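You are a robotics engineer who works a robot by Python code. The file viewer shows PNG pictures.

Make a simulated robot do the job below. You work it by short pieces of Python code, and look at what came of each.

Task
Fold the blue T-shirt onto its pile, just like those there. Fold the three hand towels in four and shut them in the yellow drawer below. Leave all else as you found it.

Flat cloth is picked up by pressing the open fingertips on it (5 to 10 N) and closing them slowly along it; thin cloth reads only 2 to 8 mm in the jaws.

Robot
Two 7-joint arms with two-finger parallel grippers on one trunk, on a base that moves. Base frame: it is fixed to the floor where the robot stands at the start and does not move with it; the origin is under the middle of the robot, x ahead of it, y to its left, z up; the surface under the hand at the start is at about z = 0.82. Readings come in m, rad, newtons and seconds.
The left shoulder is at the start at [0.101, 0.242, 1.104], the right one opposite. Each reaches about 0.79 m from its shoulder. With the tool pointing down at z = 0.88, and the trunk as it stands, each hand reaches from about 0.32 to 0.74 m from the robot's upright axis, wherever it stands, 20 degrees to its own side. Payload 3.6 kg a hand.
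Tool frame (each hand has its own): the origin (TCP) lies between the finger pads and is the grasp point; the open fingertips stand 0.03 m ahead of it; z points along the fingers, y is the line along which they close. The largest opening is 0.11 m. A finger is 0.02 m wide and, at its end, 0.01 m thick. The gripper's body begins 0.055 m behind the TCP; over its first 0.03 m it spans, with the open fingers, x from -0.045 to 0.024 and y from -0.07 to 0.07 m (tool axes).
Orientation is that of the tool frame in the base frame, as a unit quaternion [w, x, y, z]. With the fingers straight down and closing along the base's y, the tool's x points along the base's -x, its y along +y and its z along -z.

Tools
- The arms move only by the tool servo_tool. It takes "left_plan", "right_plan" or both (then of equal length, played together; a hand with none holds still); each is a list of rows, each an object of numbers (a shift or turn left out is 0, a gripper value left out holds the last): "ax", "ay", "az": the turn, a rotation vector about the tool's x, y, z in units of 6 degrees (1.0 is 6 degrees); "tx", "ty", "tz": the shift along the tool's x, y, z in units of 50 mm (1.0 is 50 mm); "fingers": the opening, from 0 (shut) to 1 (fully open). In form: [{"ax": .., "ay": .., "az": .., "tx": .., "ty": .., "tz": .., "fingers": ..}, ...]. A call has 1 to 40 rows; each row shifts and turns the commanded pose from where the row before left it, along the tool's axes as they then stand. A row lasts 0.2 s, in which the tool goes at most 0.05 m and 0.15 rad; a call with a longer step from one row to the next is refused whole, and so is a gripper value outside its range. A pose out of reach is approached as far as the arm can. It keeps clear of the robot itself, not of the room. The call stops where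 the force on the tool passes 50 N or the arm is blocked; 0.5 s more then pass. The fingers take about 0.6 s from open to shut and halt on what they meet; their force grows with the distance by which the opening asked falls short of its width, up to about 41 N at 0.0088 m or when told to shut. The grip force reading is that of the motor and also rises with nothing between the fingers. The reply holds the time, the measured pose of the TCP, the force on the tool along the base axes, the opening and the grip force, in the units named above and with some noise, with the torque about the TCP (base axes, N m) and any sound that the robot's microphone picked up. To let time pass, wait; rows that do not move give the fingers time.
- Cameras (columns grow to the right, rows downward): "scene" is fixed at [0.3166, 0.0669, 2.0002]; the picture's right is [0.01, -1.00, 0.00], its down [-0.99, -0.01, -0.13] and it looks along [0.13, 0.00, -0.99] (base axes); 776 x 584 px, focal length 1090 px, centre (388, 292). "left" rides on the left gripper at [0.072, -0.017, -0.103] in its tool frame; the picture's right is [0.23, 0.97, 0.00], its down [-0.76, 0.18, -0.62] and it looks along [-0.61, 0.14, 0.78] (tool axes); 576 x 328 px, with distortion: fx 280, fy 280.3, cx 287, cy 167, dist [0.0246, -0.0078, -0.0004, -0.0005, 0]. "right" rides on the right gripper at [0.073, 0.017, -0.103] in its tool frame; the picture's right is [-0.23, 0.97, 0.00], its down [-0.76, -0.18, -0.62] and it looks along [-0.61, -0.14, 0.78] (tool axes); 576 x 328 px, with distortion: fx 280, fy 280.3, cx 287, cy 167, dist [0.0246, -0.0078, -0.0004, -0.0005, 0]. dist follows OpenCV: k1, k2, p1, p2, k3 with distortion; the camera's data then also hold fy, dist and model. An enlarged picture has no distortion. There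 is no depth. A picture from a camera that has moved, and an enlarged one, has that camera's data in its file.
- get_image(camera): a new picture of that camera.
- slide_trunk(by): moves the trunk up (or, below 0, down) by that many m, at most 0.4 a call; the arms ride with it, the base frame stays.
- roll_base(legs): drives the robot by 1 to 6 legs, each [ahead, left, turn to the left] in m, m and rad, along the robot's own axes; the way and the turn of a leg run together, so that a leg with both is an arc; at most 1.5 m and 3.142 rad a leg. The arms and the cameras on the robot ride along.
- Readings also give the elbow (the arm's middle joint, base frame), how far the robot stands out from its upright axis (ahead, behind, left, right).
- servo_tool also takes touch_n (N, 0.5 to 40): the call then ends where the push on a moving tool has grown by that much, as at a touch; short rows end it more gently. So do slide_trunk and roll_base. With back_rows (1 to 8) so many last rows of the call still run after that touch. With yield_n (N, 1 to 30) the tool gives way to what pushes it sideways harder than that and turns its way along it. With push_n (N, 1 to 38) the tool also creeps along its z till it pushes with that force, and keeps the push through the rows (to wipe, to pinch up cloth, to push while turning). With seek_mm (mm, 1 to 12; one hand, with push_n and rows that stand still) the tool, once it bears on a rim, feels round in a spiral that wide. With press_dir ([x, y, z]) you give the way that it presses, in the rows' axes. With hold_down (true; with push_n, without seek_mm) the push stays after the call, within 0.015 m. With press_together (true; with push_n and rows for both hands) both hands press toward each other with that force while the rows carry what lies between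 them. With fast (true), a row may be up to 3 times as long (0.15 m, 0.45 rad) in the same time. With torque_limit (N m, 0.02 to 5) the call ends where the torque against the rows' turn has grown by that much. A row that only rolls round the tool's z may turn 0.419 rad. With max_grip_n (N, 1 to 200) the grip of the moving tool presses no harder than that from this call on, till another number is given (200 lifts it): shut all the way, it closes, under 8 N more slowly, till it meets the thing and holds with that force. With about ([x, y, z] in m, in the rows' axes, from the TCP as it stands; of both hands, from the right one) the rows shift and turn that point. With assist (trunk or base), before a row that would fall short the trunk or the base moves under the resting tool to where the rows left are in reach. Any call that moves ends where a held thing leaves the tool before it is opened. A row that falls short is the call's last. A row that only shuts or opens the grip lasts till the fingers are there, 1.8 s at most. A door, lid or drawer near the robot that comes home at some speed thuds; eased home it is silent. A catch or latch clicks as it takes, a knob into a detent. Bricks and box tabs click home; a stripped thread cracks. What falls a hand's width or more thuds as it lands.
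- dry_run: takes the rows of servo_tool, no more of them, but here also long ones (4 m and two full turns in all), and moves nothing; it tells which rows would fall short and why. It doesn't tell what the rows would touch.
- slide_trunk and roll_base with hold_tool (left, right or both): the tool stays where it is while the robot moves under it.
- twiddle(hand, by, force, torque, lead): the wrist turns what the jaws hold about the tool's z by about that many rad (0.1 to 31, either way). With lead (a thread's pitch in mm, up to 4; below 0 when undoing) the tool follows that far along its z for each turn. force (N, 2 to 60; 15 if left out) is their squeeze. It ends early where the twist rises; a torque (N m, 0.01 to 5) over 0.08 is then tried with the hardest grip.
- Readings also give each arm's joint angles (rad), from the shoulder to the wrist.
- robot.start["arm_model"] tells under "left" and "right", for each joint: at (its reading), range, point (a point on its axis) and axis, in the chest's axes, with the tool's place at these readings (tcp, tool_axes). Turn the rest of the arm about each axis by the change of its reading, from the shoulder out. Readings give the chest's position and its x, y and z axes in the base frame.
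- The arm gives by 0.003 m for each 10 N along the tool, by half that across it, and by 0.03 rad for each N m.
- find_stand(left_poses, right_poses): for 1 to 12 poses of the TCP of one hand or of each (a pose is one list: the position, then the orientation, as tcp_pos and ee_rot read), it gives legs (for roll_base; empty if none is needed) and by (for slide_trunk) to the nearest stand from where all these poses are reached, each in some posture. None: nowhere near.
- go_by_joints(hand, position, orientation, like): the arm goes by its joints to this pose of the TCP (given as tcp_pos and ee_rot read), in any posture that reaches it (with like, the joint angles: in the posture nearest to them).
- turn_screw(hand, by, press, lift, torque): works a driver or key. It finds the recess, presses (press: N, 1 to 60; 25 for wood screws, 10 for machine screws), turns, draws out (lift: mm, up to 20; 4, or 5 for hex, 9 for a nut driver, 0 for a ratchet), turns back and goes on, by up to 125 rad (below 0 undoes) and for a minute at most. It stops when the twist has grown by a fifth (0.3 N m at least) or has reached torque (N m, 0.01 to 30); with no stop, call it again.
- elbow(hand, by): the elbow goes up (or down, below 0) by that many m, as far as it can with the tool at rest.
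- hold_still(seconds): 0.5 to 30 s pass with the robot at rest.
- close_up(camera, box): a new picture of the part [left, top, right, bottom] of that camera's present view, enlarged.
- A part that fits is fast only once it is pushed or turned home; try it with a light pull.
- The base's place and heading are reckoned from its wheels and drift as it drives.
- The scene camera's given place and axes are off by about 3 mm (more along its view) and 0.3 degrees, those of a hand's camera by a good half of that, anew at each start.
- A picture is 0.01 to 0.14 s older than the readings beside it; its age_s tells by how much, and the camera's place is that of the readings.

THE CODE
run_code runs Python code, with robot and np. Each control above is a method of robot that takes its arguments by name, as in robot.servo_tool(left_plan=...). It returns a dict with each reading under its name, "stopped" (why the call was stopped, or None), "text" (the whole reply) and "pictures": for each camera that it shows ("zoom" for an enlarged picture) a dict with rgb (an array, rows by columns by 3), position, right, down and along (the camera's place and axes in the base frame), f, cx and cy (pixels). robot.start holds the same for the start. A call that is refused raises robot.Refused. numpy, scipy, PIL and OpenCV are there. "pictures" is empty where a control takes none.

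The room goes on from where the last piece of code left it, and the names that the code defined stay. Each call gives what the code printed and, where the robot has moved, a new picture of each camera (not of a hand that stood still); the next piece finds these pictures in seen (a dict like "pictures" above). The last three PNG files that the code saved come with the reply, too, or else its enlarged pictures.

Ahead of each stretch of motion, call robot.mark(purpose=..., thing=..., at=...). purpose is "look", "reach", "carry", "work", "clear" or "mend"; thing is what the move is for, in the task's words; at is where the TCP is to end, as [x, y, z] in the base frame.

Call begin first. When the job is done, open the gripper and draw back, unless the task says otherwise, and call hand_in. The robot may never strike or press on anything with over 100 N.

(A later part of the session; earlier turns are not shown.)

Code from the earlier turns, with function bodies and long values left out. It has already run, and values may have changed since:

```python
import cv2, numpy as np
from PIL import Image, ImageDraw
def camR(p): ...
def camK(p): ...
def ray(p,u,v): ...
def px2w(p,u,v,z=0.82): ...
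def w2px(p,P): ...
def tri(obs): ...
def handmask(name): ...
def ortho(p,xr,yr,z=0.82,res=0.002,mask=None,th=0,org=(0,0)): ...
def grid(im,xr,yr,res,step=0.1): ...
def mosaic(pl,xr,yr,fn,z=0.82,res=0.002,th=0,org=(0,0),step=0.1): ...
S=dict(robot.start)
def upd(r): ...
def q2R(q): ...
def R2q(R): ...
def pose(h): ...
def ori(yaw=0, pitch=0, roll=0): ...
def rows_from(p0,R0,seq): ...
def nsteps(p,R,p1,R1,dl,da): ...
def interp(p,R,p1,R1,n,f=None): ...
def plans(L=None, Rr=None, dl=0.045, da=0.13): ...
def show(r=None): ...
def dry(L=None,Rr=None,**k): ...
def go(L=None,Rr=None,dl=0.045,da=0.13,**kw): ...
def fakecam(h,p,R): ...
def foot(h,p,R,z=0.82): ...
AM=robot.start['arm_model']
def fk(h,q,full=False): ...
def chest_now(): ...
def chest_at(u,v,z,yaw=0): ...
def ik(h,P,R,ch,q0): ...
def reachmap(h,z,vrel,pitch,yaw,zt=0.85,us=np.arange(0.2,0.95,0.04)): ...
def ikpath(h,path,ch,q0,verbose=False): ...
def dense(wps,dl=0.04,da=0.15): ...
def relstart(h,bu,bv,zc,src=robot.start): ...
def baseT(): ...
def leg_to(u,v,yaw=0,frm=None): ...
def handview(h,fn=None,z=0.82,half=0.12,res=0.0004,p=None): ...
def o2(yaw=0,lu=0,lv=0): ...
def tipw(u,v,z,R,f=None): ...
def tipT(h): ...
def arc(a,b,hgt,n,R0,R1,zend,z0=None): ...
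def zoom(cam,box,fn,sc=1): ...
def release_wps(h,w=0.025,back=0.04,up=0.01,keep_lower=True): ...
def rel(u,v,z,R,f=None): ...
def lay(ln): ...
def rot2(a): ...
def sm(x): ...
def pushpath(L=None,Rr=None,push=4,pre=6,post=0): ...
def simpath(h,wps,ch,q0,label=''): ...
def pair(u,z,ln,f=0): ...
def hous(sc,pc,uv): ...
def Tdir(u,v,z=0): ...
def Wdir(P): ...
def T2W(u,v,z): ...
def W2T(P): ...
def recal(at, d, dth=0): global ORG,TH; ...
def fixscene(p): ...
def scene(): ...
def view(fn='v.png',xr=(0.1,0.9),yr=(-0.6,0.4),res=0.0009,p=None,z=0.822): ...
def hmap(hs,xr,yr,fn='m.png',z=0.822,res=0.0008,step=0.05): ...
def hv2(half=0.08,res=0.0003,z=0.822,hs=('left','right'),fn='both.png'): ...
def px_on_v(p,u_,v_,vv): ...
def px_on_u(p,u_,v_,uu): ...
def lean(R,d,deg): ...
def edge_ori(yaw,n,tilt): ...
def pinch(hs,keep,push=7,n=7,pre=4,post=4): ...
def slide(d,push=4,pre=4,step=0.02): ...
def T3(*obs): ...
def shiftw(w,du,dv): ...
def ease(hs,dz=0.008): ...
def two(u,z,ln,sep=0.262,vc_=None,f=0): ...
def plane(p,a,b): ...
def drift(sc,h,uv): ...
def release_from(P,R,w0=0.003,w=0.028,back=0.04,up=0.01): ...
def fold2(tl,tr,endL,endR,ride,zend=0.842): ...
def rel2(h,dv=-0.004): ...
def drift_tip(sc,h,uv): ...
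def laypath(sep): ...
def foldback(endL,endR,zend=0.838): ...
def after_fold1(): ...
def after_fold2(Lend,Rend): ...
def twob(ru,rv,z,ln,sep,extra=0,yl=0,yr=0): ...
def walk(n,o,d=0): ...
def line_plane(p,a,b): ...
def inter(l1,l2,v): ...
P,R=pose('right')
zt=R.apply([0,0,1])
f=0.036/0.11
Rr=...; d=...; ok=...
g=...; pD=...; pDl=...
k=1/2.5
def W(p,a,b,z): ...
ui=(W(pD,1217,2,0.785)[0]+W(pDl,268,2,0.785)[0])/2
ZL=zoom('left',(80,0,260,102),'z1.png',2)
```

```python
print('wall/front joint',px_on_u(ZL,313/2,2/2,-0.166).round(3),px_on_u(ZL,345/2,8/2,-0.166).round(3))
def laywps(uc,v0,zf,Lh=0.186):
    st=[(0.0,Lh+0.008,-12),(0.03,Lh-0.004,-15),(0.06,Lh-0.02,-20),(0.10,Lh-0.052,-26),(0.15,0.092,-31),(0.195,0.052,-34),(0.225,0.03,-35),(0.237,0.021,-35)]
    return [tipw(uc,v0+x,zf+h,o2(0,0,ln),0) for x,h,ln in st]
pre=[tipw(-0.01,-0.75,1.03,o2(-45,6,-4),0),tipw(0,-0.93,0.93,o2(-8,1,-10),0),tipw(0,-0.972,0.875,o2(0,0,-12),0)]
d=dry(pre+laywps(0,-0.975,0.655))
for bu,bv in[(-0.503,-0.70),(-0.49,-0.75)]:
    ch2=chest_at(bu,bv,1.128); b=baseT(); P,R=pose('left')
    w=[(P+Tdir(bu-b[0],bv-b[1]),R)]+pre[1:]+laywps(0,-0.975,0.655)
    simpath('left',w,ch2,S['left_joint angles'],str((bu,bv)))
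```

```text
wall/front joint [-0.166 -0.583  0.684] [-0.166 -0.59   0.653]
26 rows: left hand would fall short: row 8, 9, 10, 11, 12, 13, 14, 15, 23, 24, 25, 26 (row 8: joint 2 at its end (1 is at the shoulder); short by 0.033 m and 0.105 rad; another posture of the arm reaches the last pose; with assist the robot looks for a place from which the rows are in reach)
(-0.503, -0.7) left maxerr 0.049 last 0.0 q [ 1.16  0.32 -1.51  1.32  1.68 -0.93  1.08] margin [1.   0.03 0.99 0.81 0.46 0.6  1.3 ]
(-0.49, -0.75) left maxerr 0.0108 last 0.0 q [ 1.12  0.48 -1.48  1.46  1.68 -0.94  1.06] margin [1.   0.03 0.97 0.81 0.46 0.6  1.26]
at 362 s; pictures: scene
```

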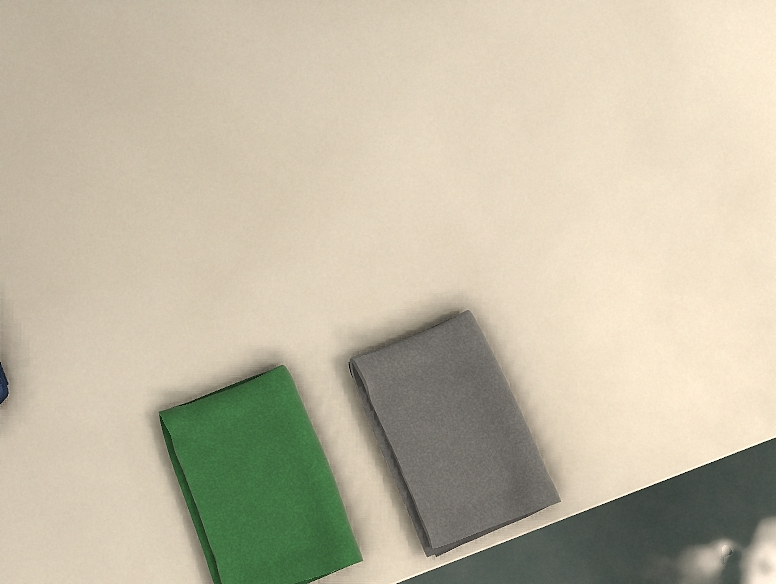

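```python
for bu,bv in[(-0.49,-0.79),(-0.49,-0.83),(-0.47,-0.80)]:
    ch2=chest_at(bu,bv,1.128); b=baseT(); P,R=pose('left')
    w=[(P+Tdir(bu-b[0],bv-b[1]),R),tipw(-0.005,-0.88,0.97,o2(-40,5,-5),0),pre[2]]+laywps(0,-0.975,0.655)
    simpath('left',w,ch2,S['left_joint angles'],str((bu,bv)))
print(S['stands out'],S['left_elbow'],S['chest position'])
def lat(p,u,v,uu): return px_on_u(p,u,v,uu).round(3)
# robot column as seen from the right camera
Z=zoom('right',(400,0,576,200),'z1.png',1.5)
```

```text
(-0.49, -0.79) left maxerr 0.0 last 0.0 q [ 1.12  0.58 -1.48  1.49  1.74 -0.93  0.97] margin [1.   0.13 0.95 0.81 0.46 0.6  1.22]
(-0.49, -0.83) left maxerr 0.0 last 0.0 q [ 1.08  0.67 -1.42  1.51  1.8  -0.97  0.88] margin [1.   0.28 0.96 0.81 0.46 0.6  1.17]
(-0.47, -0.8) left maxerr 0.0 last 0.0 q [ 1.12  0.64 -1.52  1.59  1.7  -0.89  1.01] margin [1.   0.19 0.93 0.81 0.46 0.6  1.13]
[0.56, 0.32, 0.35, 0.53] [-0.0239, -0.2769, 1.192] [-0.1983, -0.6771, 1.1291]
at 362 s; pictures: z1.png
```

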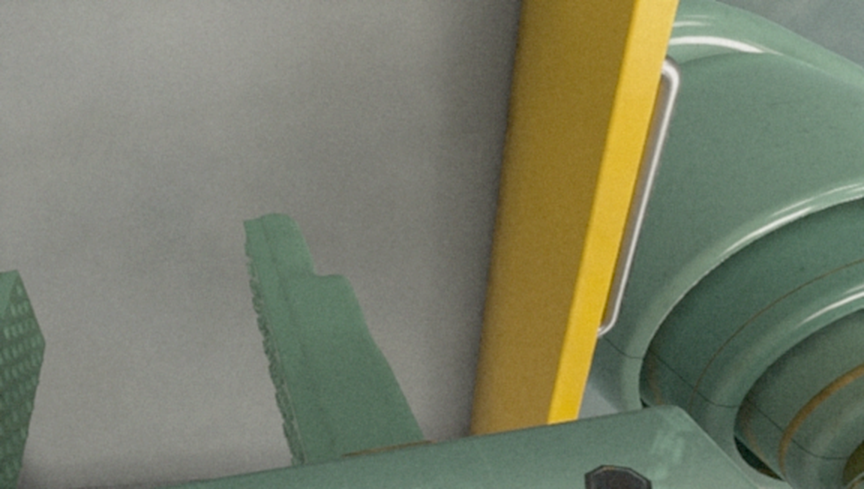

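```python
robot.mark(purpose='carry',thing='orange hand towel',at=[float(x) for x in laywps(0,-0.975,0.655)[-1][0]])
r=upd(robot.roll_base(legs=[leg_to(-0.495,-0.815,0)])); show(); print(baseT())
pE=robot.get_image(camera='right')['pictures']['right']; pEl=robot.get_image(camera='left')['pictures']['left']
Image.fromarray(g(pE['rgb'])).resize((1440,820),Image.LANCZOS).save('z1.png'); Image.fromarray(g(pEl['rgb'])).resize((1440,820),Image.LANCZOS).save('z2.png')
pre=[tipw(-0.005,-0.88,0.98,o2(-42,5,-5),0),tipw(0,-0.945,0.91,o2(-6,1,-10),0),tipw(0,-0.965,0.875,o2(0,0,-12),0)]
d=dry(pre+laywps(0,-0.97,0.655))
```

```text
left T [-0.0169 -0.8     1.0844] z [ 0.21 -0.   -0.98] fw [-0.02 -1.   -0.  ] w 0.009 g 40.0 F [0.8, 0.5, -0.8]
right T [ 0.0163 -1.1935  1.0097] z [ 0.1   0.   -0.99] fw [-0.03  1.   -0.  ] w 0.0467 g 0.1 F [0.0, -0.1, 0.6]
t 364.8 stopped None base [-0.1459, -0.9412, 0.442] trunk [-0.242, 0.521]
[-0.4956 -0.8157 -0.0753]
24 rows: every row is in reach
at 365 s; pictures: scene, right, left, z1.png, z2.png
```

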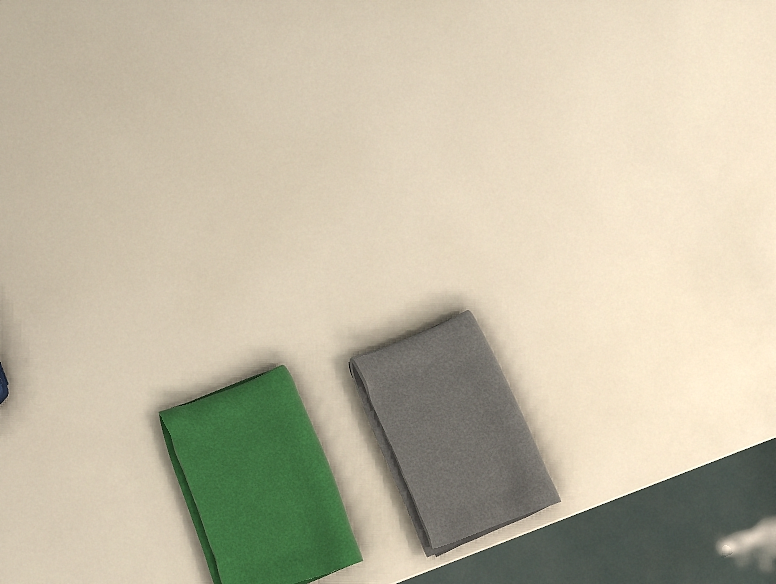

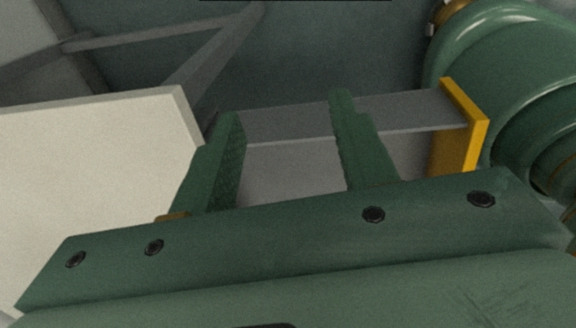

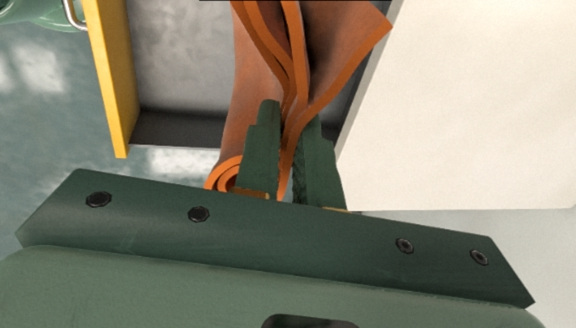

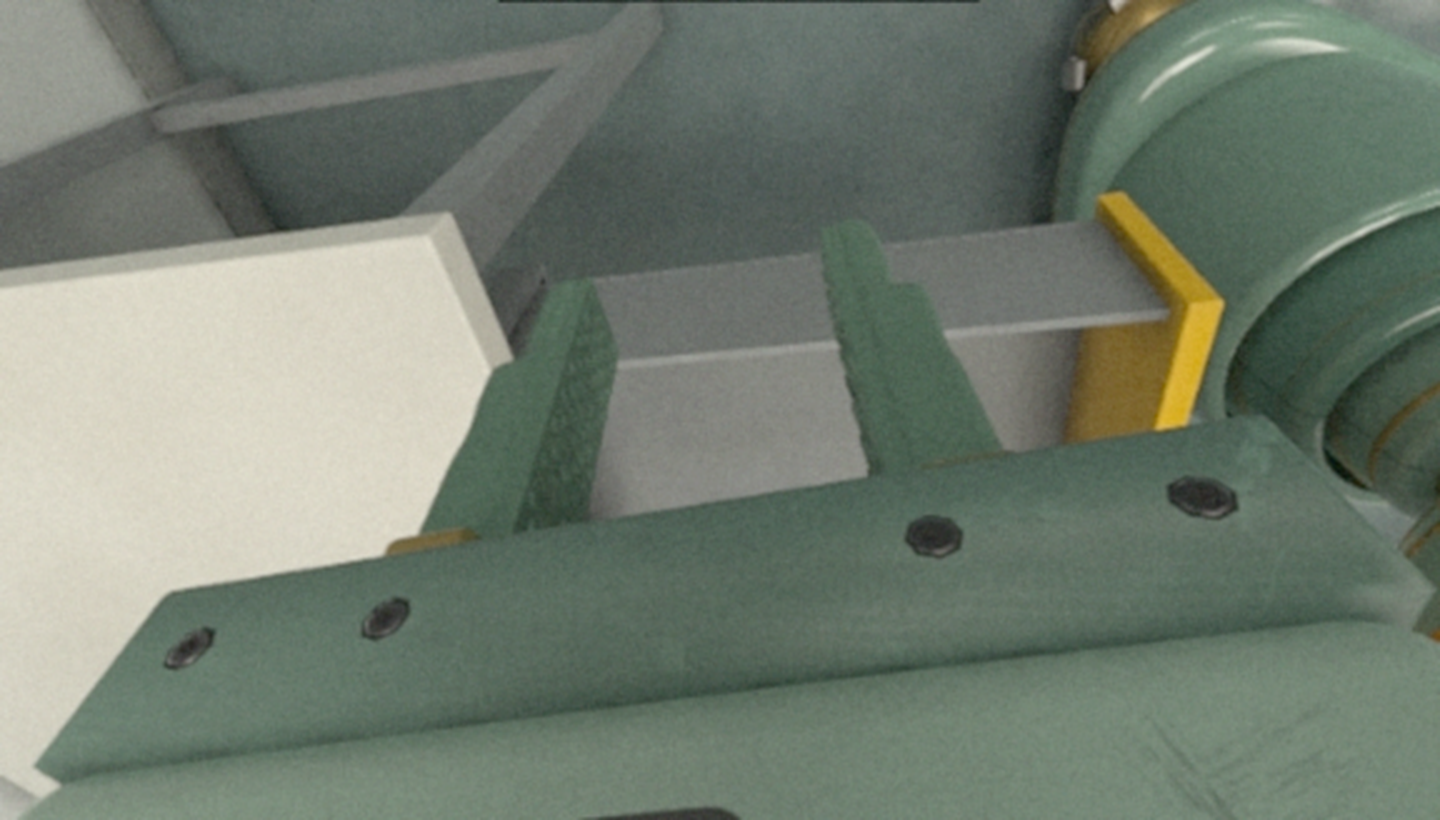

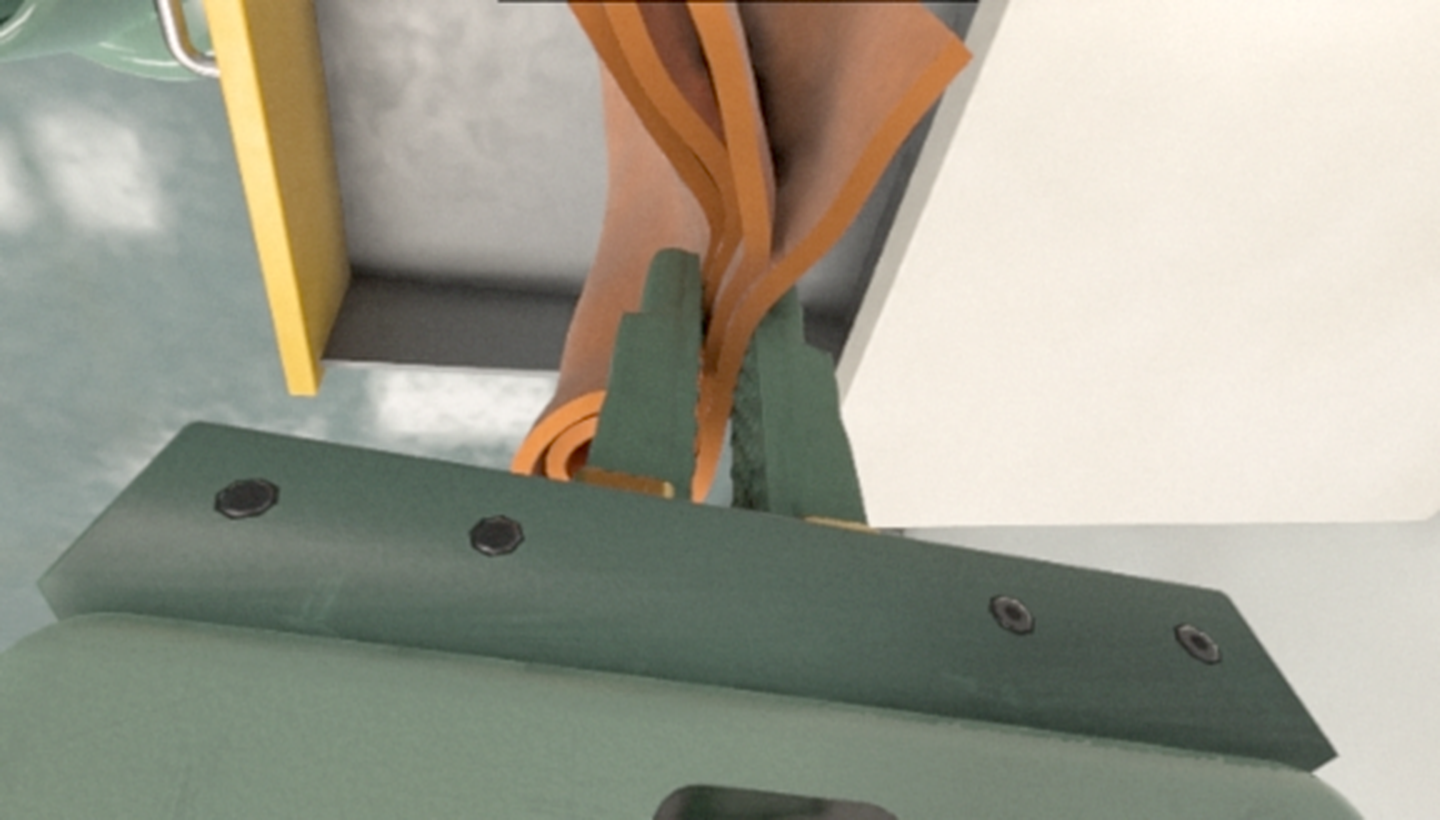

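```python
k=1/2.5
print('front top right outer',T3((pE,1224*k,302*k),(pEl,290*k,395*k)),'inner',T3((pE,1191*k,303*k),(pEl,316*k,394*k)))
print('wall top at front',T3((pE,1168*k,318*k),(pEl,323*k,360*k)))
ui=T3((pE,1191*k,303*k),(pEl,316*k,394*k))[0][0]
print('floor corner',px_on_u(pEl,352*k,277*k,ui).round(3),W(pEl,352,277,0.655),W(pEl,578,297,0.655))
print('wall top',W(pE,620,366,0.765),W(pE,1160,318,0.765),'table corner',W(pE,430,235,0.8205),W(pE,495,368,0.8205))
r=go(pre,dl=0.035); show(); print(tipT('left'),W2T(S['left_elbow']))
pF=robot.get_image(camera='right')['pictures']['right']; pFl=robot.get_image(camera='left')['pictures']['left']
Image.fromarray(g(pF['rgb'])).resize((1440,820),Image.LANCZOS).save('z1.png'); Image.fromarray(g(pFl['rgb'])).resize((1440,820),Image.LANCZOS).save('z2.png')
```

```text
front top right outer (array([-0.184, -1.048,  0.787]), array([0.0006, 0.0006])) inner (array([-0.17 , -1.048,  0.784]), array([0.0009, 0.0009]))
wall top at front (array([-0.167, -1.031,  0.771]), array([0.0014, 0.0014]))
floor corner [-0.17  -1.042  0.643] [-0.167 -1.035  0.655] [ 0.004 -1.037  0.655]
wall top [ 0.136 -1.036  0.765] [-0.167 -1.028  0.765] table corner [ 0.181 -1.156  0.82 ] [ 0.181 -1.08   0.82 ]
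left T [-0.     -0.959   0.9046] z [-0.   -0.21 -0.98] fw [ 1.   -0.01 -0.  ] w 0.0087 g 39.6 F [0.5, 0.3, -0.7]
right T [ 0.0163 -1.193   1.0099] z [ 0.1   0.   -0.99] fw [-0.03  1.   -0.  ] w 0.0467 g 0.1 F [0.0, -0.2, 1.0]
t 368.6 stopped None base [-0.1461, -0.9409, 0.442] trunk [-0.242, 0.521]
[-0.0001 -0.9653  0.8753] [-0.0979 -0.6469  1.106 ]
at 369 s; pictures: scene, left, z1.png, z2.png
```

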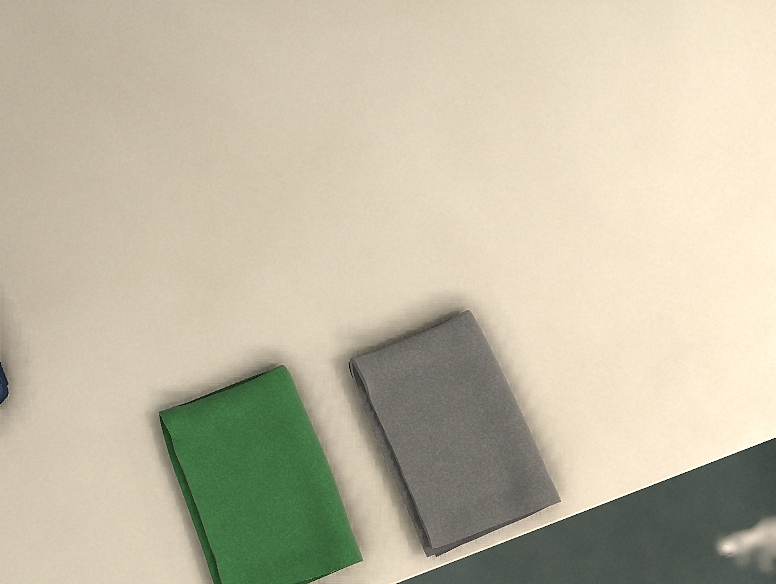

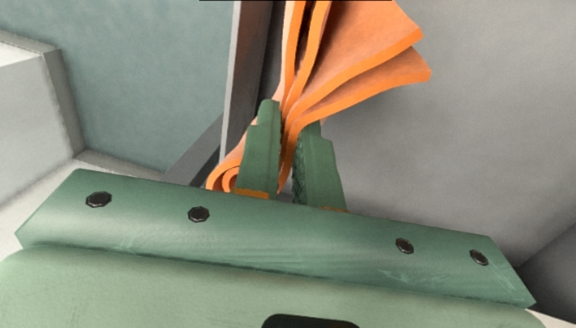

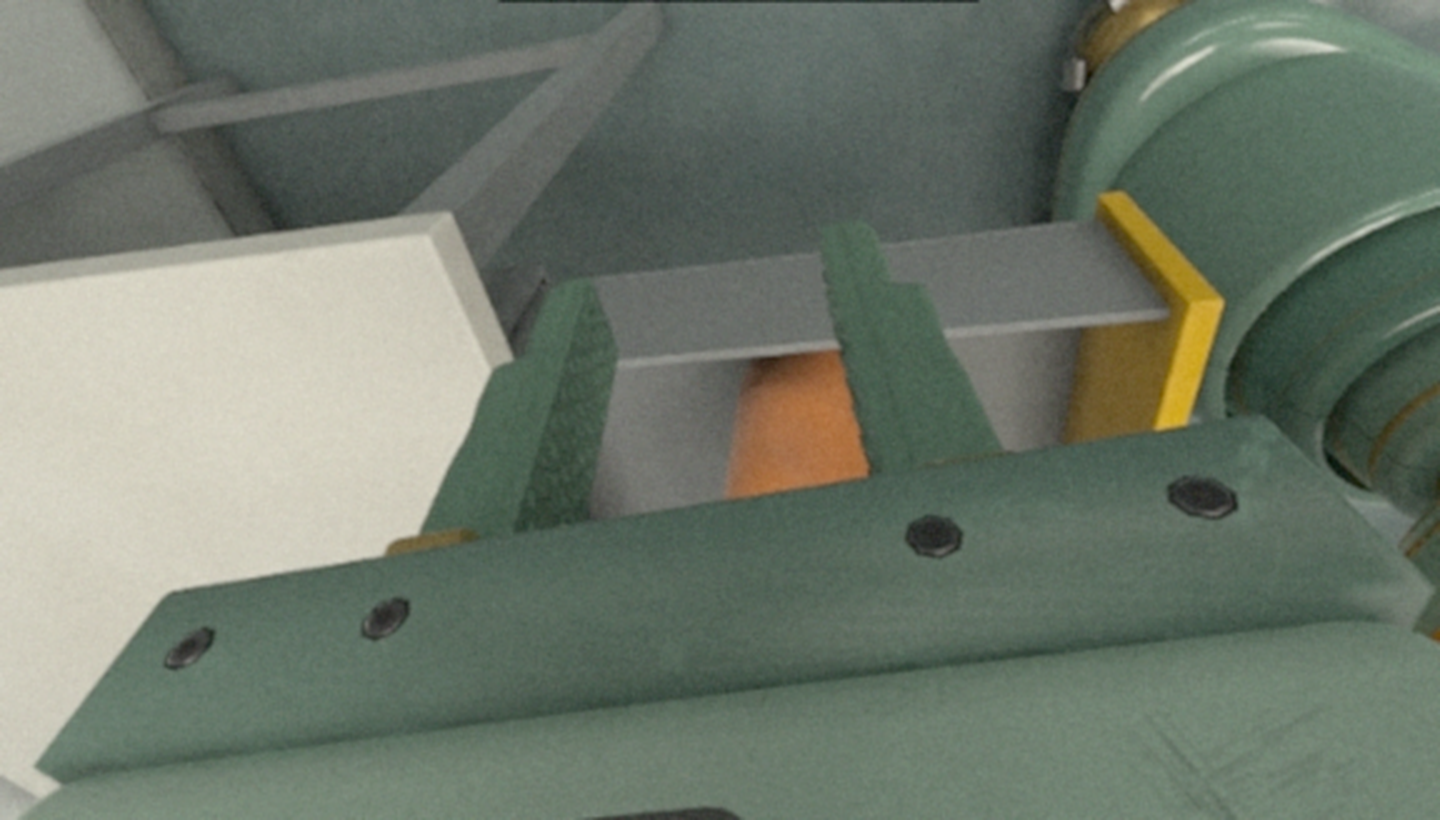

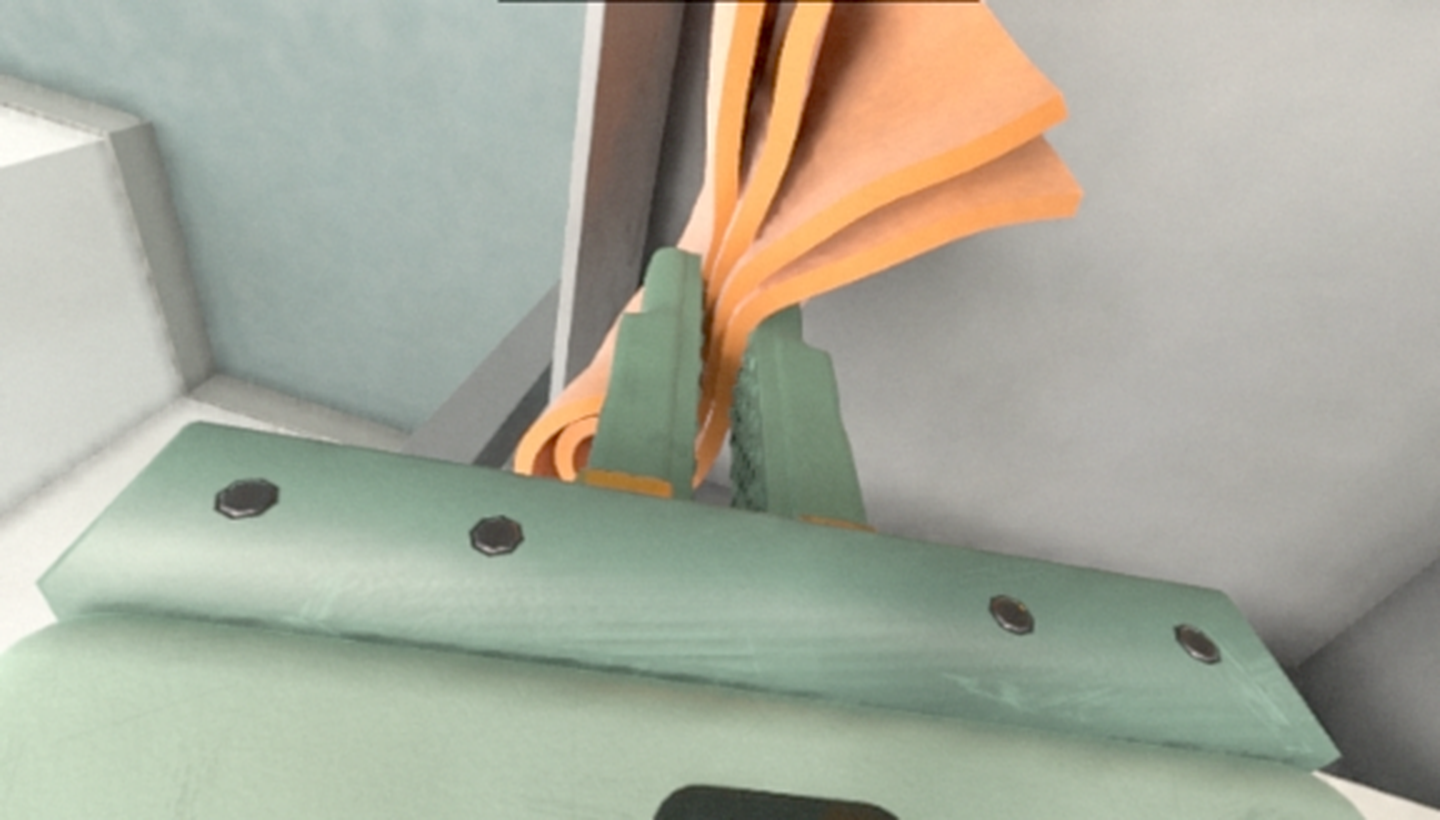

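```python
LW=laywps(0,-0.965,0.657)
r=go(LW[:5],dl=0.025); show(); print(tipT('left'),W2T(S['left_elbow']))
pF=robot.get_image(camera='right')['pictures']['right']; pFl=robot.get_image(camera='left')['pictures']['left']
Image.fromarray(g(pF['rgb'])).resize((1152,656),Image.LANCZOS).save('z1.png'); Image.fromarray(g(pFl['rgb'])).resize((1152,656),Image.LANCZOS).save('z2.png')
```

```text
left T [-0.0014 -0.7978  0.7742] z [ 0.01 -0.52 -0.85] fw [1.   0.01 0.  ] w 0.0087 g 40.1 F [0.9, 0.3, -0.2]
right T [ 0.0162 -1.1926  1.0101] z [ 0.1   0.   -0.99] fw [-0.03  1.   -0.  ] w 0.0467 g 0.0 F [0.7, 0.1, 0.7]
t 373.2 stopped None base [-0.1461, -0.9409, 0.442] trunk [-0.242, 0.521]
[-0.0012 -0.8135  0.7486] [-0.145  -0.4526  0.9941]
at 374 s; pictures: scene, left, z1.png, z2.png
```

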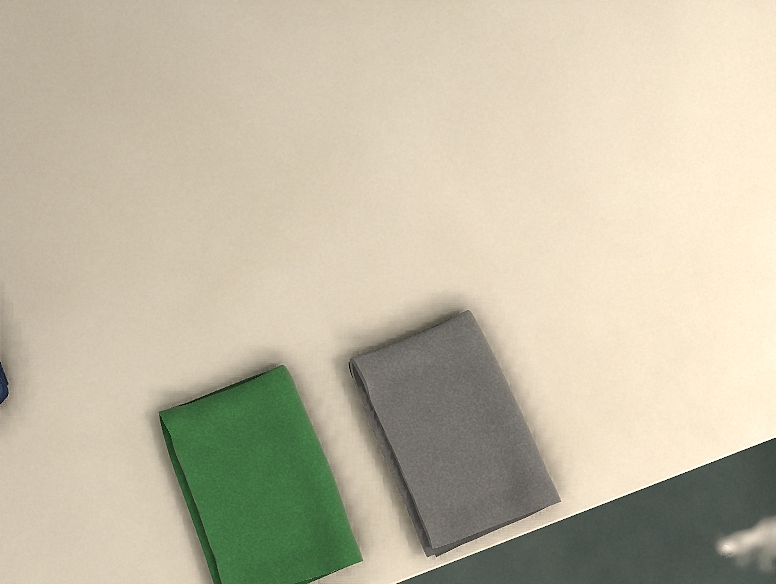

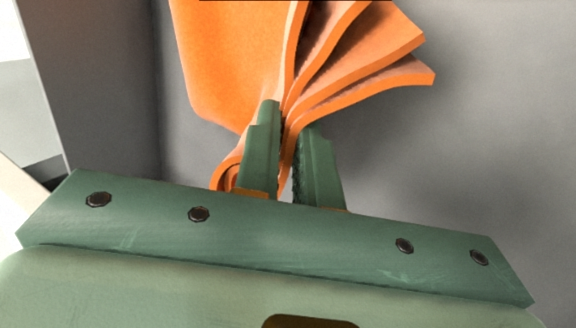

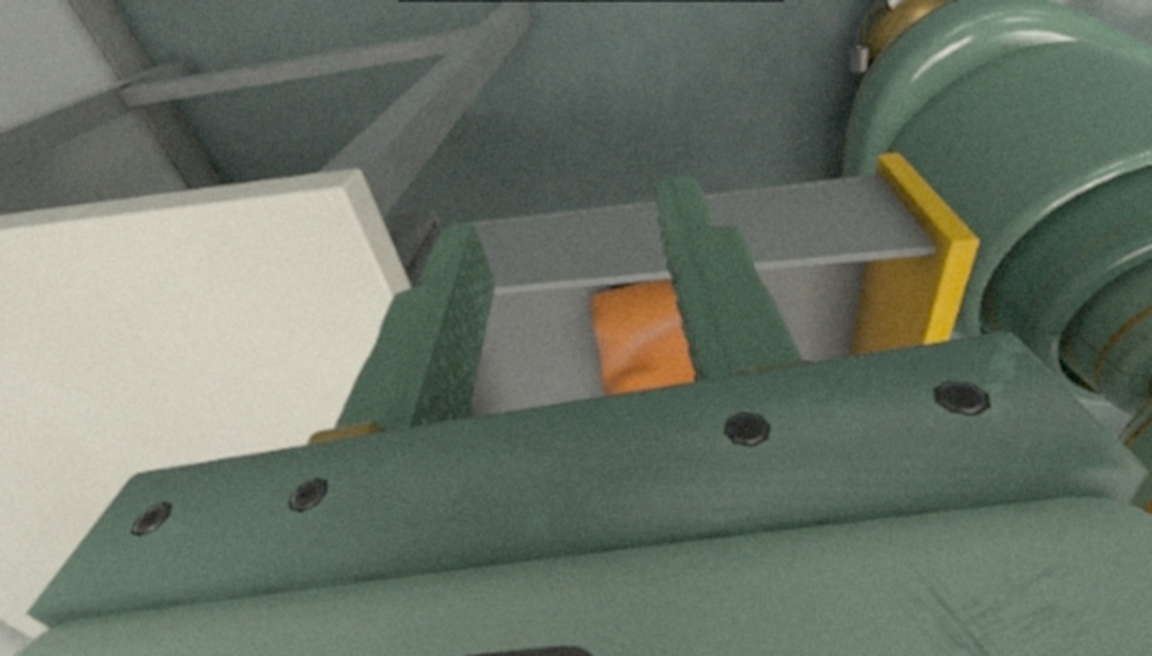

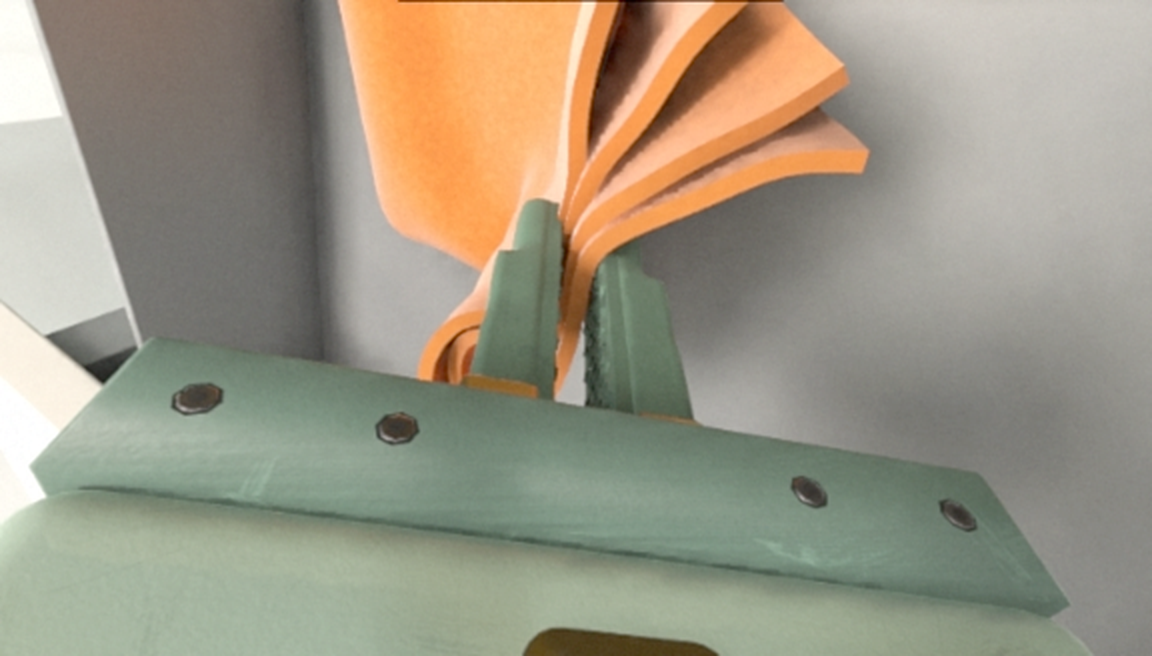

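```python
print(T3((pF,596/2,296/2),(pFl,385/2,222/2)), T3((pFl,323/2,340/2),(pE,600/2.5,300/2.5)) if 0 else '')
print('floor/wall line', px_on_v(pFl,323/2,340/2,-1.032).round(3), px_on_v(pFl,304/2,20/2,-1.032).round(3),'wall top',px_on_v(pFl,137/2,335/2,-1.032).round(3))
LW[-2]=tipw(0,-0.745,0.689,o2(0,0,-37),0); LW[-1]=tipw(0,-0.735,0.680,o2(0,0,-38),0)
d=dry(LW[5:],dl=0.025)
r=go(LW[5:],dl=0.025); show(); print(tipT('left'),W2T(S['left_elbow']))
hmap(['left'],(-0.15,0.2),(-1.05,-0.6),'m.png',z=0.665,res=0.0006)
```

```text
(array([ 0.082, -0.956,  0.673]), array([0.004, 0.004])) 
floor/wall line [ 0.229 -1.032  0.655] [ 0.013 -1.032  0.654] wall top [ 0.159 -1.032  0.766]
6 rows: every row is in reach
left T [ 0.0003 -0.7172  0.7043] z [-0.   -0.62 -0.79] fw [ 1. -0. -0.] w 0.0087 g 40.0 F [1.3, -0.1, 1.3]
right T [ 0.0161 -1.1924  1.0102] z [ 0.1   0.   -0.99] fw [-0.03  1.   -0.  ] w 0.0467 g 0.0 F [0.4, -0.1, 0.2]
t 375.3 stopped None base [-0.1461, -0.9409, 0.442] trunk [-0.242, 0.521]
[ 0.0001 -0.7357  0.6807] [-0.1943 -0.4117  0.9569]
at 375 s; pictures: scene, left, m.png
```

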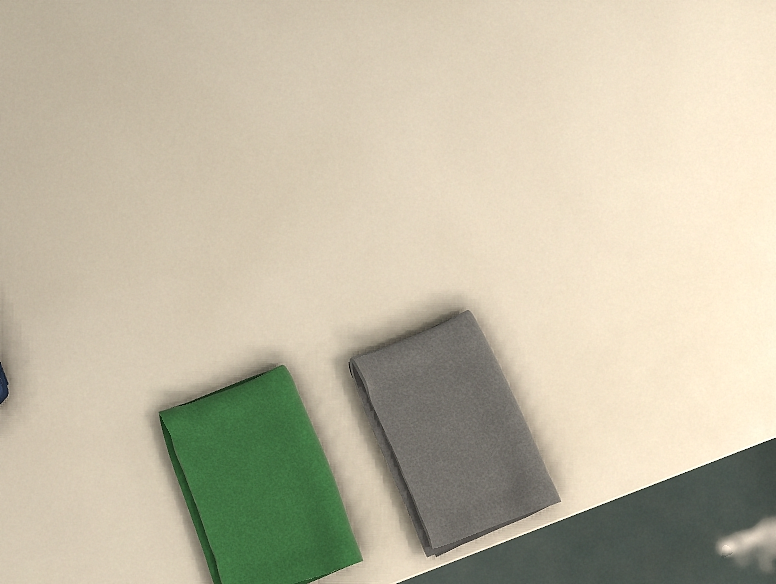

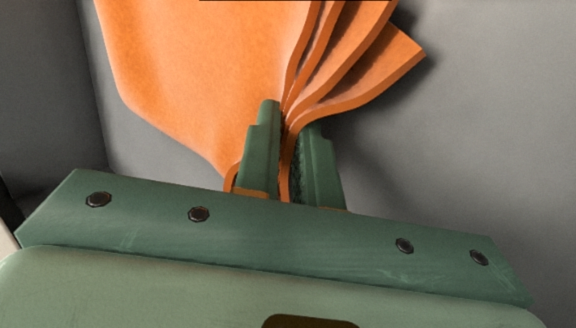

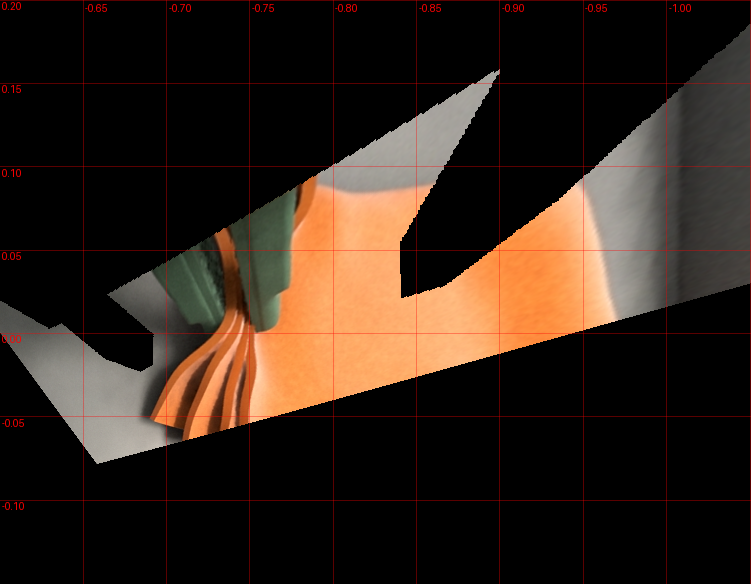

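```python
P,R=pose('left'); t=tipT('left'); b=baseT()
f=0.046/0.11
L=release_from(P,R,w0=0.009,w=0.036,back=0.034,up=0.01)+[tipw(t[0],t[1]+0.02,0.78,o2(0,0,-24),f),(T2W(0.02,-0.705,0.90),o2(-35,5,-8),f),(T2W(b[0]+0.585,b[1]+0.11,0.96),o2(-90,13.5),f)]
Pr,Rr0=pose('right')
Rr=[(Pr,Rr0,f)]*6+[(T2W(0.05,-1.07,0.99),o2(90,10),f),(T2W(b[0]+0.57,b[1]-0.11,0.96),o2(90,13.5),f)]
d=dry(L,Rr)
if 'every row' in d['text']:
    robot.mark(purpose='clear',thing='orange hand towel',at=[float(x) for x in L[-1][0]])
    r=go(L,Rr); show()
    hmap(['left'],(-0.2,0.2),(-1.08,-0.55),'m.png',z=0.668,res=0.0006); hmap(['right'],(-0.2,0.2),(-1.08,-0.55),'m2.png',z=0.668,res=0.0006)
```

```text
21 rows: right hand would fall short: row 19, 20, 21 (row 19: joint 1, 2 at its end (1 is at the shoulder); short by 0.004 m and 0.0 rad; another posture of the arm reaches the last pose; with assist the robot looks for a place from which the rows are in reach)
at 375 s; pictures: scene
```

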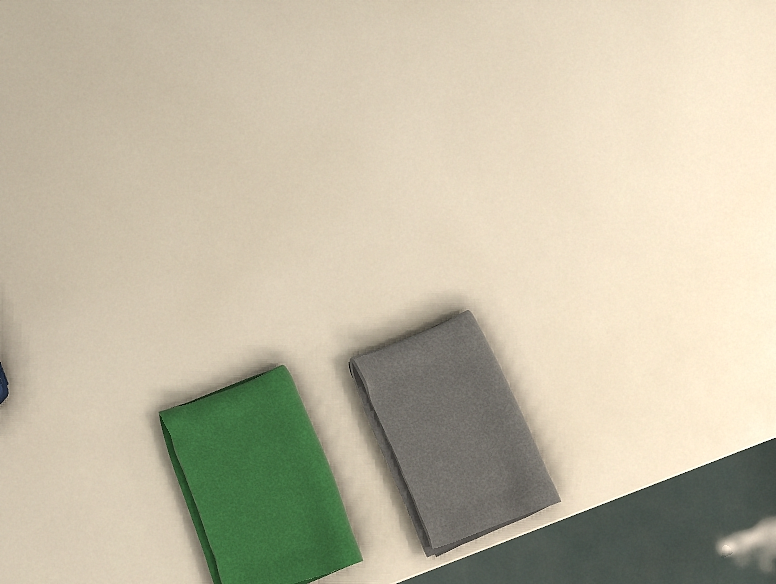

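```python
print(S['right_joint angles'],W2T(S['right_elbow']),S['left_joint angles'],AM['right']['range'])
ch=chest_now()
for q0 in [S['right_joint angles'],[1.07,0.874,-0.576,2.103,1.878,-2.353,0.463],[1.5,0.6,-1.2,1.6,-1.0,1.4,-2.5]]:
    q,e=ik('right',Rr[-1][0],Rr[-1][1],ch,np.array(q0)); print(q.round(2),round(e,4))
```

```text
[-0.342, 2.361, 0.312, 1.761, -1.319, 1.222, 1.616] [-0.2625 -1.2728  1.305 ] [1.08, 0.646, -1.407, 1.464, 1.881, -0.949, 0.798] [[-1.15192, 2.96706], [-0.40143, 2.56563], [-2.56563, 2.56563], [0.03491, 2.51327], [-2.86234, 2.86234], [-2.86234, 2.86234], [-3.00197, 3.00197]]
[-1.12  2.54  1.32  1.79 -2.04  1.43  2.35] 0.0352
[ 1.35  0.32 -0.91  1.63  1.94 -2.54  0.41] 0.0
[ 2.5   0.18 -2.54  1.96 -1.96  0.68 -2.97] 0.0699
at 375 s; pictures: none, as the robot has not moved
```

```python
rng=np.random.default_rng(0); rg=np.array(AM['right']['range']); qc=np.array(S['right_joint angles'])
ch0=chest_at(0,0,1.128)
def rpath(yaw,bv,uc=0.495):
    w=[(T2W(0.57,-0.11,0.98),o2(yaw,13.5)),tipw(0.59,-0.11,0.83,o2(yaw,13.5))[:2],tipw(0.61,-0.11,0.83,o2(yaw,13.5))[:2],tipw(0.64,-0.11,0.95,o2(yaw,17))[:2],tipw(0.62,-0.12,1.055,o2(yaw,14))[:2],tipw(0.52,-0.14,1.055,o2(yaw*0.6,10))[:2],tipw(uc,-0.965-bv,0.90,o2(0,0,-12))[:2]]
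    w+=[x[:2] for x in laywps(uc,-0.965-bv,0.675)]+[tipw(uc,-0.71-bv,0.82,o2(0,0,-24))[:2]]
    return dense(w)
res=[]
for yaw in(90,-90):
    sols=[]
    for i in range(40):
        q,e=ik('right',T2W(0.57,-0.11,0.98),o2(yaw,13.5),ch0,rng.uniform(rg[:,0],rg[:,1]) if i else qc)
        if e<1e-3 and all(np.abs(q-s).max()>0.5 for s in sols): sols.append(q)
    for q in sols:
        for bv in(-0.815,-0.65):
            e,qs=ikpath('right',rpath(yaw,bv),ch0,q); mg=np.minimum(qs-rg[:,0],rg[:,1]-qs).min(0)
            print(yaw,bv,q.round(2),'dist',np.abs(q-qc).max().round(2),'err',e.max().round(3),'mg',mg.round(2),'end',qs[-1].round(2))
```

```text
90 -0.815 [ 1.33  0.28 -0.8   1.65  2.74  2.83  1.23] dist 4.06 err 0.071 mg [1.34 0.03 1.23 0.57 0.03 0.03 0.03] end [ 1.27 -0.37 -1.16  0.99  2.53  2.83  2.97]
90 -0.65 [ 1.33  0.28 -0.8   1.65  2.74  2.83  1.23] dist 4.06 err 0.07 mg [1.34 0.31 1.19 0.49 0.03 0.03 0.03] end [ 1.34  0.07 -1.31  1.36  2.82  2.83  2.97]
90 -0.815 [ 1.54  0.42 -1.12  1.65 -2.83  2.3   1.8 ] dist 1.94 err 0.123 mg [1.11 0.03 0.83 0.49 0.03 0.17 0.03] end [ 1.56 -0.37 -1.5   0.71 -2.83  2.5   2.97]
90 -0.65 [ 1.54  0.42 -1.12  1.65 -2.83  2.3   1.8 ] dist 1.94 err 0.077 mg [1.11 0.03 0.77 0.18 0.03 0.19 0.03] end [ 1.59 -0.1  -1.65  0.94 -2.83  2.63  2.97]
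90 -0.815 [ 1.67  0.46 -1.3   1.65  1.99 -2.1   0.27] dist 3.33 err 0.057 mg [0.88 0.03 0.5  0.68 0.44 0.51 0.93] end [ 1.53 -0.37 -1.57  0.89  2.03 -2.28  2.08]
90 -0.65 [ 1.67  0.46 -1.3   1.65  1.99 -2.1   0.27] dist 3.33 err 0.0 mg [0.88 0.28 0.52 0.59 0.44 0.63 0.95] end [ 1.77  0.05 -1.9   1.42  2.21 -2.03  2.05]
90 -0.815 [ 1.33  0.28 -0.8   1.65  2.14 -2.83  0.62] dist 4.05 err 0.057 mg [1.1  0.03 0.75 0.68 0.36 0.03 0.85] end [ 1.53 -0.37 -1.57  0.89  2.03 -2.28  2.08]
90 -0.65 [ 1.33  0.28 -0.8   1.65  2.14 -2.83  0.62] dist 4.05 err 0.0 mg [1.1  0.33 0.8  0.59 0.36 0.03 0.81] end [ 1.61  0.09 -1.68  1.42  2.18 -2.31  2.2 ]
90 -0.815 [ 2.52  0.15 -2.54  1.65 -1.15  0.91  2.28] dist 2.87 err 0.123 mg [0.19 0.03 0.03 0.49 0.03 0.21 0.03] end [ 1.56 -0.37 -1.5   0.71 -2.83  2.5   2.97]
90 -0.65 [ 2.52  0.15 -2.54  1.65 -1.15  0.91  2.28] dist 2.87 err 0.112 mg [0.19 0.03 0.03 0.18 0.03 0.23 0.03] end [ 1.59 -0.1  -1.65  0.94 -2.83  2.63  2.97]
90 -0.815 [ 2.11  0.45 -1.9   1.65 -1.94  1.52  2.3 ] dist 2.46 err 0.123 mg [0.64 0.03 0.6  0.49 0.03 0.17 0.03] end [ 1.56 -0.37 -1.5   0.71 -2.83  2.5   2.97]
90 -0.65 [ 2.11  0.45 -1.9   1.65 -1.94  1.52  2.3 ] dist 2.46 err 0.077 mg [0.64 0.03 0.6  0.18 0.03 0.23 0.03] end [ 1.59 -0.1  -1.65  0.94 -2.83  2.63  2.97]
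-90 -0.815 [ 2.28  0.38 -2.14  1.65 -1.7   1.3  -0.79] dist 2.62 err 0.057 mg [0.44 0.03 0.22 0.69 0.03 0.58 0.19] end [ 1.53 -0.37 -1.57  0.89 -2.77  2.28 -2.72]
-90 -0.65 [ 2.28  0.38 -2.14  1.65 -1.7   1.3  -0.79] dist 2.62 err 0.0 mg [0.44 0.13 0.1  0.62 0.97 1.22 0.35] end [ 2.   -0.07 -2.23  1.42 -1.79  1.64 -2.29]
-90 -0.815 [ 2.44  0.25 -2.39  1.65  2.32 -1.05  2.9 ] dist 3.64 err 0.057 mg [0.38 0.03 0.07 0.68 0.27 0.53 0.05] end [ 1.53 -0.37 -1.57  0.89  2.03 -2.28  2.08]
-90 -0.65 [ 2.44  0.25 -2.39  1.65  2.32 -1.05  2.9 ] dist 3.64 err 0.0 mg [0.38 0.18 0.07 0.62 0.27 1.11 0.05] end [ 1.95 -0.03 -2.15  1.42  2.3  -1.73  1.89]
-90 -0.815 [ 1.75  0.48 -1.4   1.65 -2.46  2.   -1.09] dist 2.7 err 0.057 mg [0.92 0.03 0.54 0.69 0.03 0.58 0.19] end [ 1.53 -0.37 -1.57  0.89 -2.77  2.28 -2.72]
-90 -0.65 [ 1.75  0.48 -1.4   1.65 -2.46  2.   -1.09] dist 2.7 err 0.0 mg [0.92 0.28 0.53 0.62 0.29 0.71 0.16] end [ 1.73  0.07 -1.84  1.42 -2.38  2.1  -2.49]
-90 -0.815 [ 1.88  0.49 -1.58  1.65  2.02 -1.82 -2.97] dist 4.59 err 0.165 mg [1.09 0.08 0.83 0.45 0.15 0.03 0.03] end [ 1.48 -0.29 -1.54  1.34  2.41 -2.83 -2.97]
-90 -0.65 [ 1.88  0.49 -1.58  1.65  2.02 -1.82 -2.97] dist 4.59 err 0.171 mg [1.09 0.41 0.71 0.23 0.13 0.03 0.03] end [ 1.54  0.09 -1.64  1.74  2.51 -2.83 -2.97]
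-90 -0.815 [ 1.33  0.28 -0.8   1.65  2.74  2.83 -1.91] dist 4.06 err 0.07 mg [1.34 0.03 1.13 0.53 0.03 0.03 0.03] end [ 1.32 -0.37 -1.26  0.97  2.83  2.59 -2.97]
-90 -0.65 [ 1.33  0.28 -0.8   1.65  2.74  2.83 -1.91] dist 4.06 err 0.1 mg [1.34 0.35 1.07 0.34 0.03 0.03 0.03] end [ 1.33  0.11 -1.39  1.54  2.83  2.79 -2.97]
-90 -0.815 [ 2.52  0.15 -2.54  1.65 -1.15  0.91 -0.86] dist 2.87 err 0.057 mg [0.26 0.03 0.03 0.69 0.03 0.58 0.19] end [ 1.53 -0.37 -1.57  0.89 -2.77  2.28 -2.72]
-90 -0.65 [ 2.52  0.15 -2.54  1.65 -1.15  0.91 -0.86] dist 2.87 err 0.0 mg [0.26 0.1  0.03 0.62 1.04 1.26 0.36] end [ 2.03 -0.1  -2.28  1.42 -1.72  1.58 -2.28]
at 375 s; pictures: none, as the robot has not moved
```

```python
b=baseT(); Pt=T2W(b[0]+0.56,b[1]-0.125,0.99); Rt=o2(90,13.5)
robot.mark(purpose='reach',thing='grey hand towel',at=[float(x) for x in Pt])
try:
    r=upd(robot.go_by_joints(hand='right',position=[float(x) for x in Pt],orientation=[float(x) for x in R2q(Rt)],like=[1.67,0.46,-1.3,1.65,1.99,-2.1,0.27])); show(); print(S['right_joint angles'])
except robot.Refused as e: print('refused',e)
```

```text
left T [ 0.     -0.7172  0.7041] z [-0.   -0.62 -0.79] fw [ 1. -0. -0.] w 0.0087 g 39.8 F [1.1, -0.1, 1.3]
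right T [ 0.0645 -0.9401  0.9901] z [ 0.23  0.   -0.97] fw [0. 1. 0.] w 0.0467 g 0.1 F [0.2, 0.3, 0.2]
t 380.1 stopped None base [-0.1461, -0.9409, 0.442] trunk [-0.242, 0.521]
[1.71, 0.506, -1.321, 1.686, 2.037, -2.098, 0.272]
at 380 s; pictures: scene, right
```

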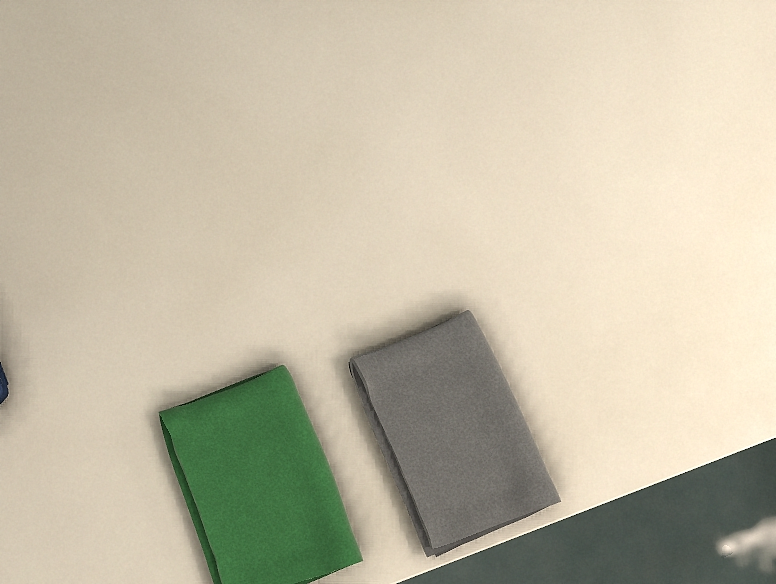

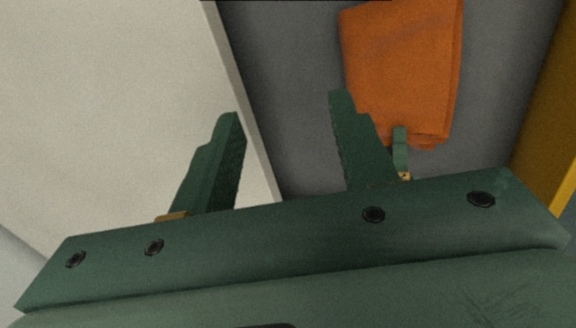

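```python
P,R=pose('left'); t=tipT('left')
L=release_from(P,R,w0=0.009,w=0.036,back=0.034,up=0.01)+[tipw(t[0],t[1]+0.02,0.78,o2(0,0,-24),f),(T2W(0.02,-0.70,0.90),o2(-35,5,-8),f),(T2W(b[0]+0.575,b[1]+0.11,0.97),o2(-90,13.5),f)]
d=dry(L)
if 'every row' in d['text']:
    robot.mark(purpose='clear',thing='orange hand towel',at=[float(x) for x in L[-1][0]])
    r=go(L); show()
    pl=hmap(['left'],(-0.2,0.2),(-1.08,-0.55),'m.png',z=0.668,res=0.0006); prr=hmap(['right'],(-0.2,0.2),(-1.08,-0.55),'m2.png',z=0.668,res=0.0006)
```

```text
21 rows: every row is in reach
left T [ 0.0797 -0.7068  0.9704] z [ 0.23  0.   -0.97] fw [-0.   -1.   -0.01] w 0.0458 g 0.1 F [0.7, 0.5, -0.2]
right T [ 0.0645 -0.9397  0.9901] z [ 0.23 -0.   -0.97] fw [0. 1. 0.] w 0.0467 g 0.0 F [0.2, -0.1, 0.4]
t 384.8 stopped None base [-0.1461, -0.9409, 0.442] trunk [-0.242, 0.521]
at 385 s; pictures: scene, left, m.png, m2.png
```

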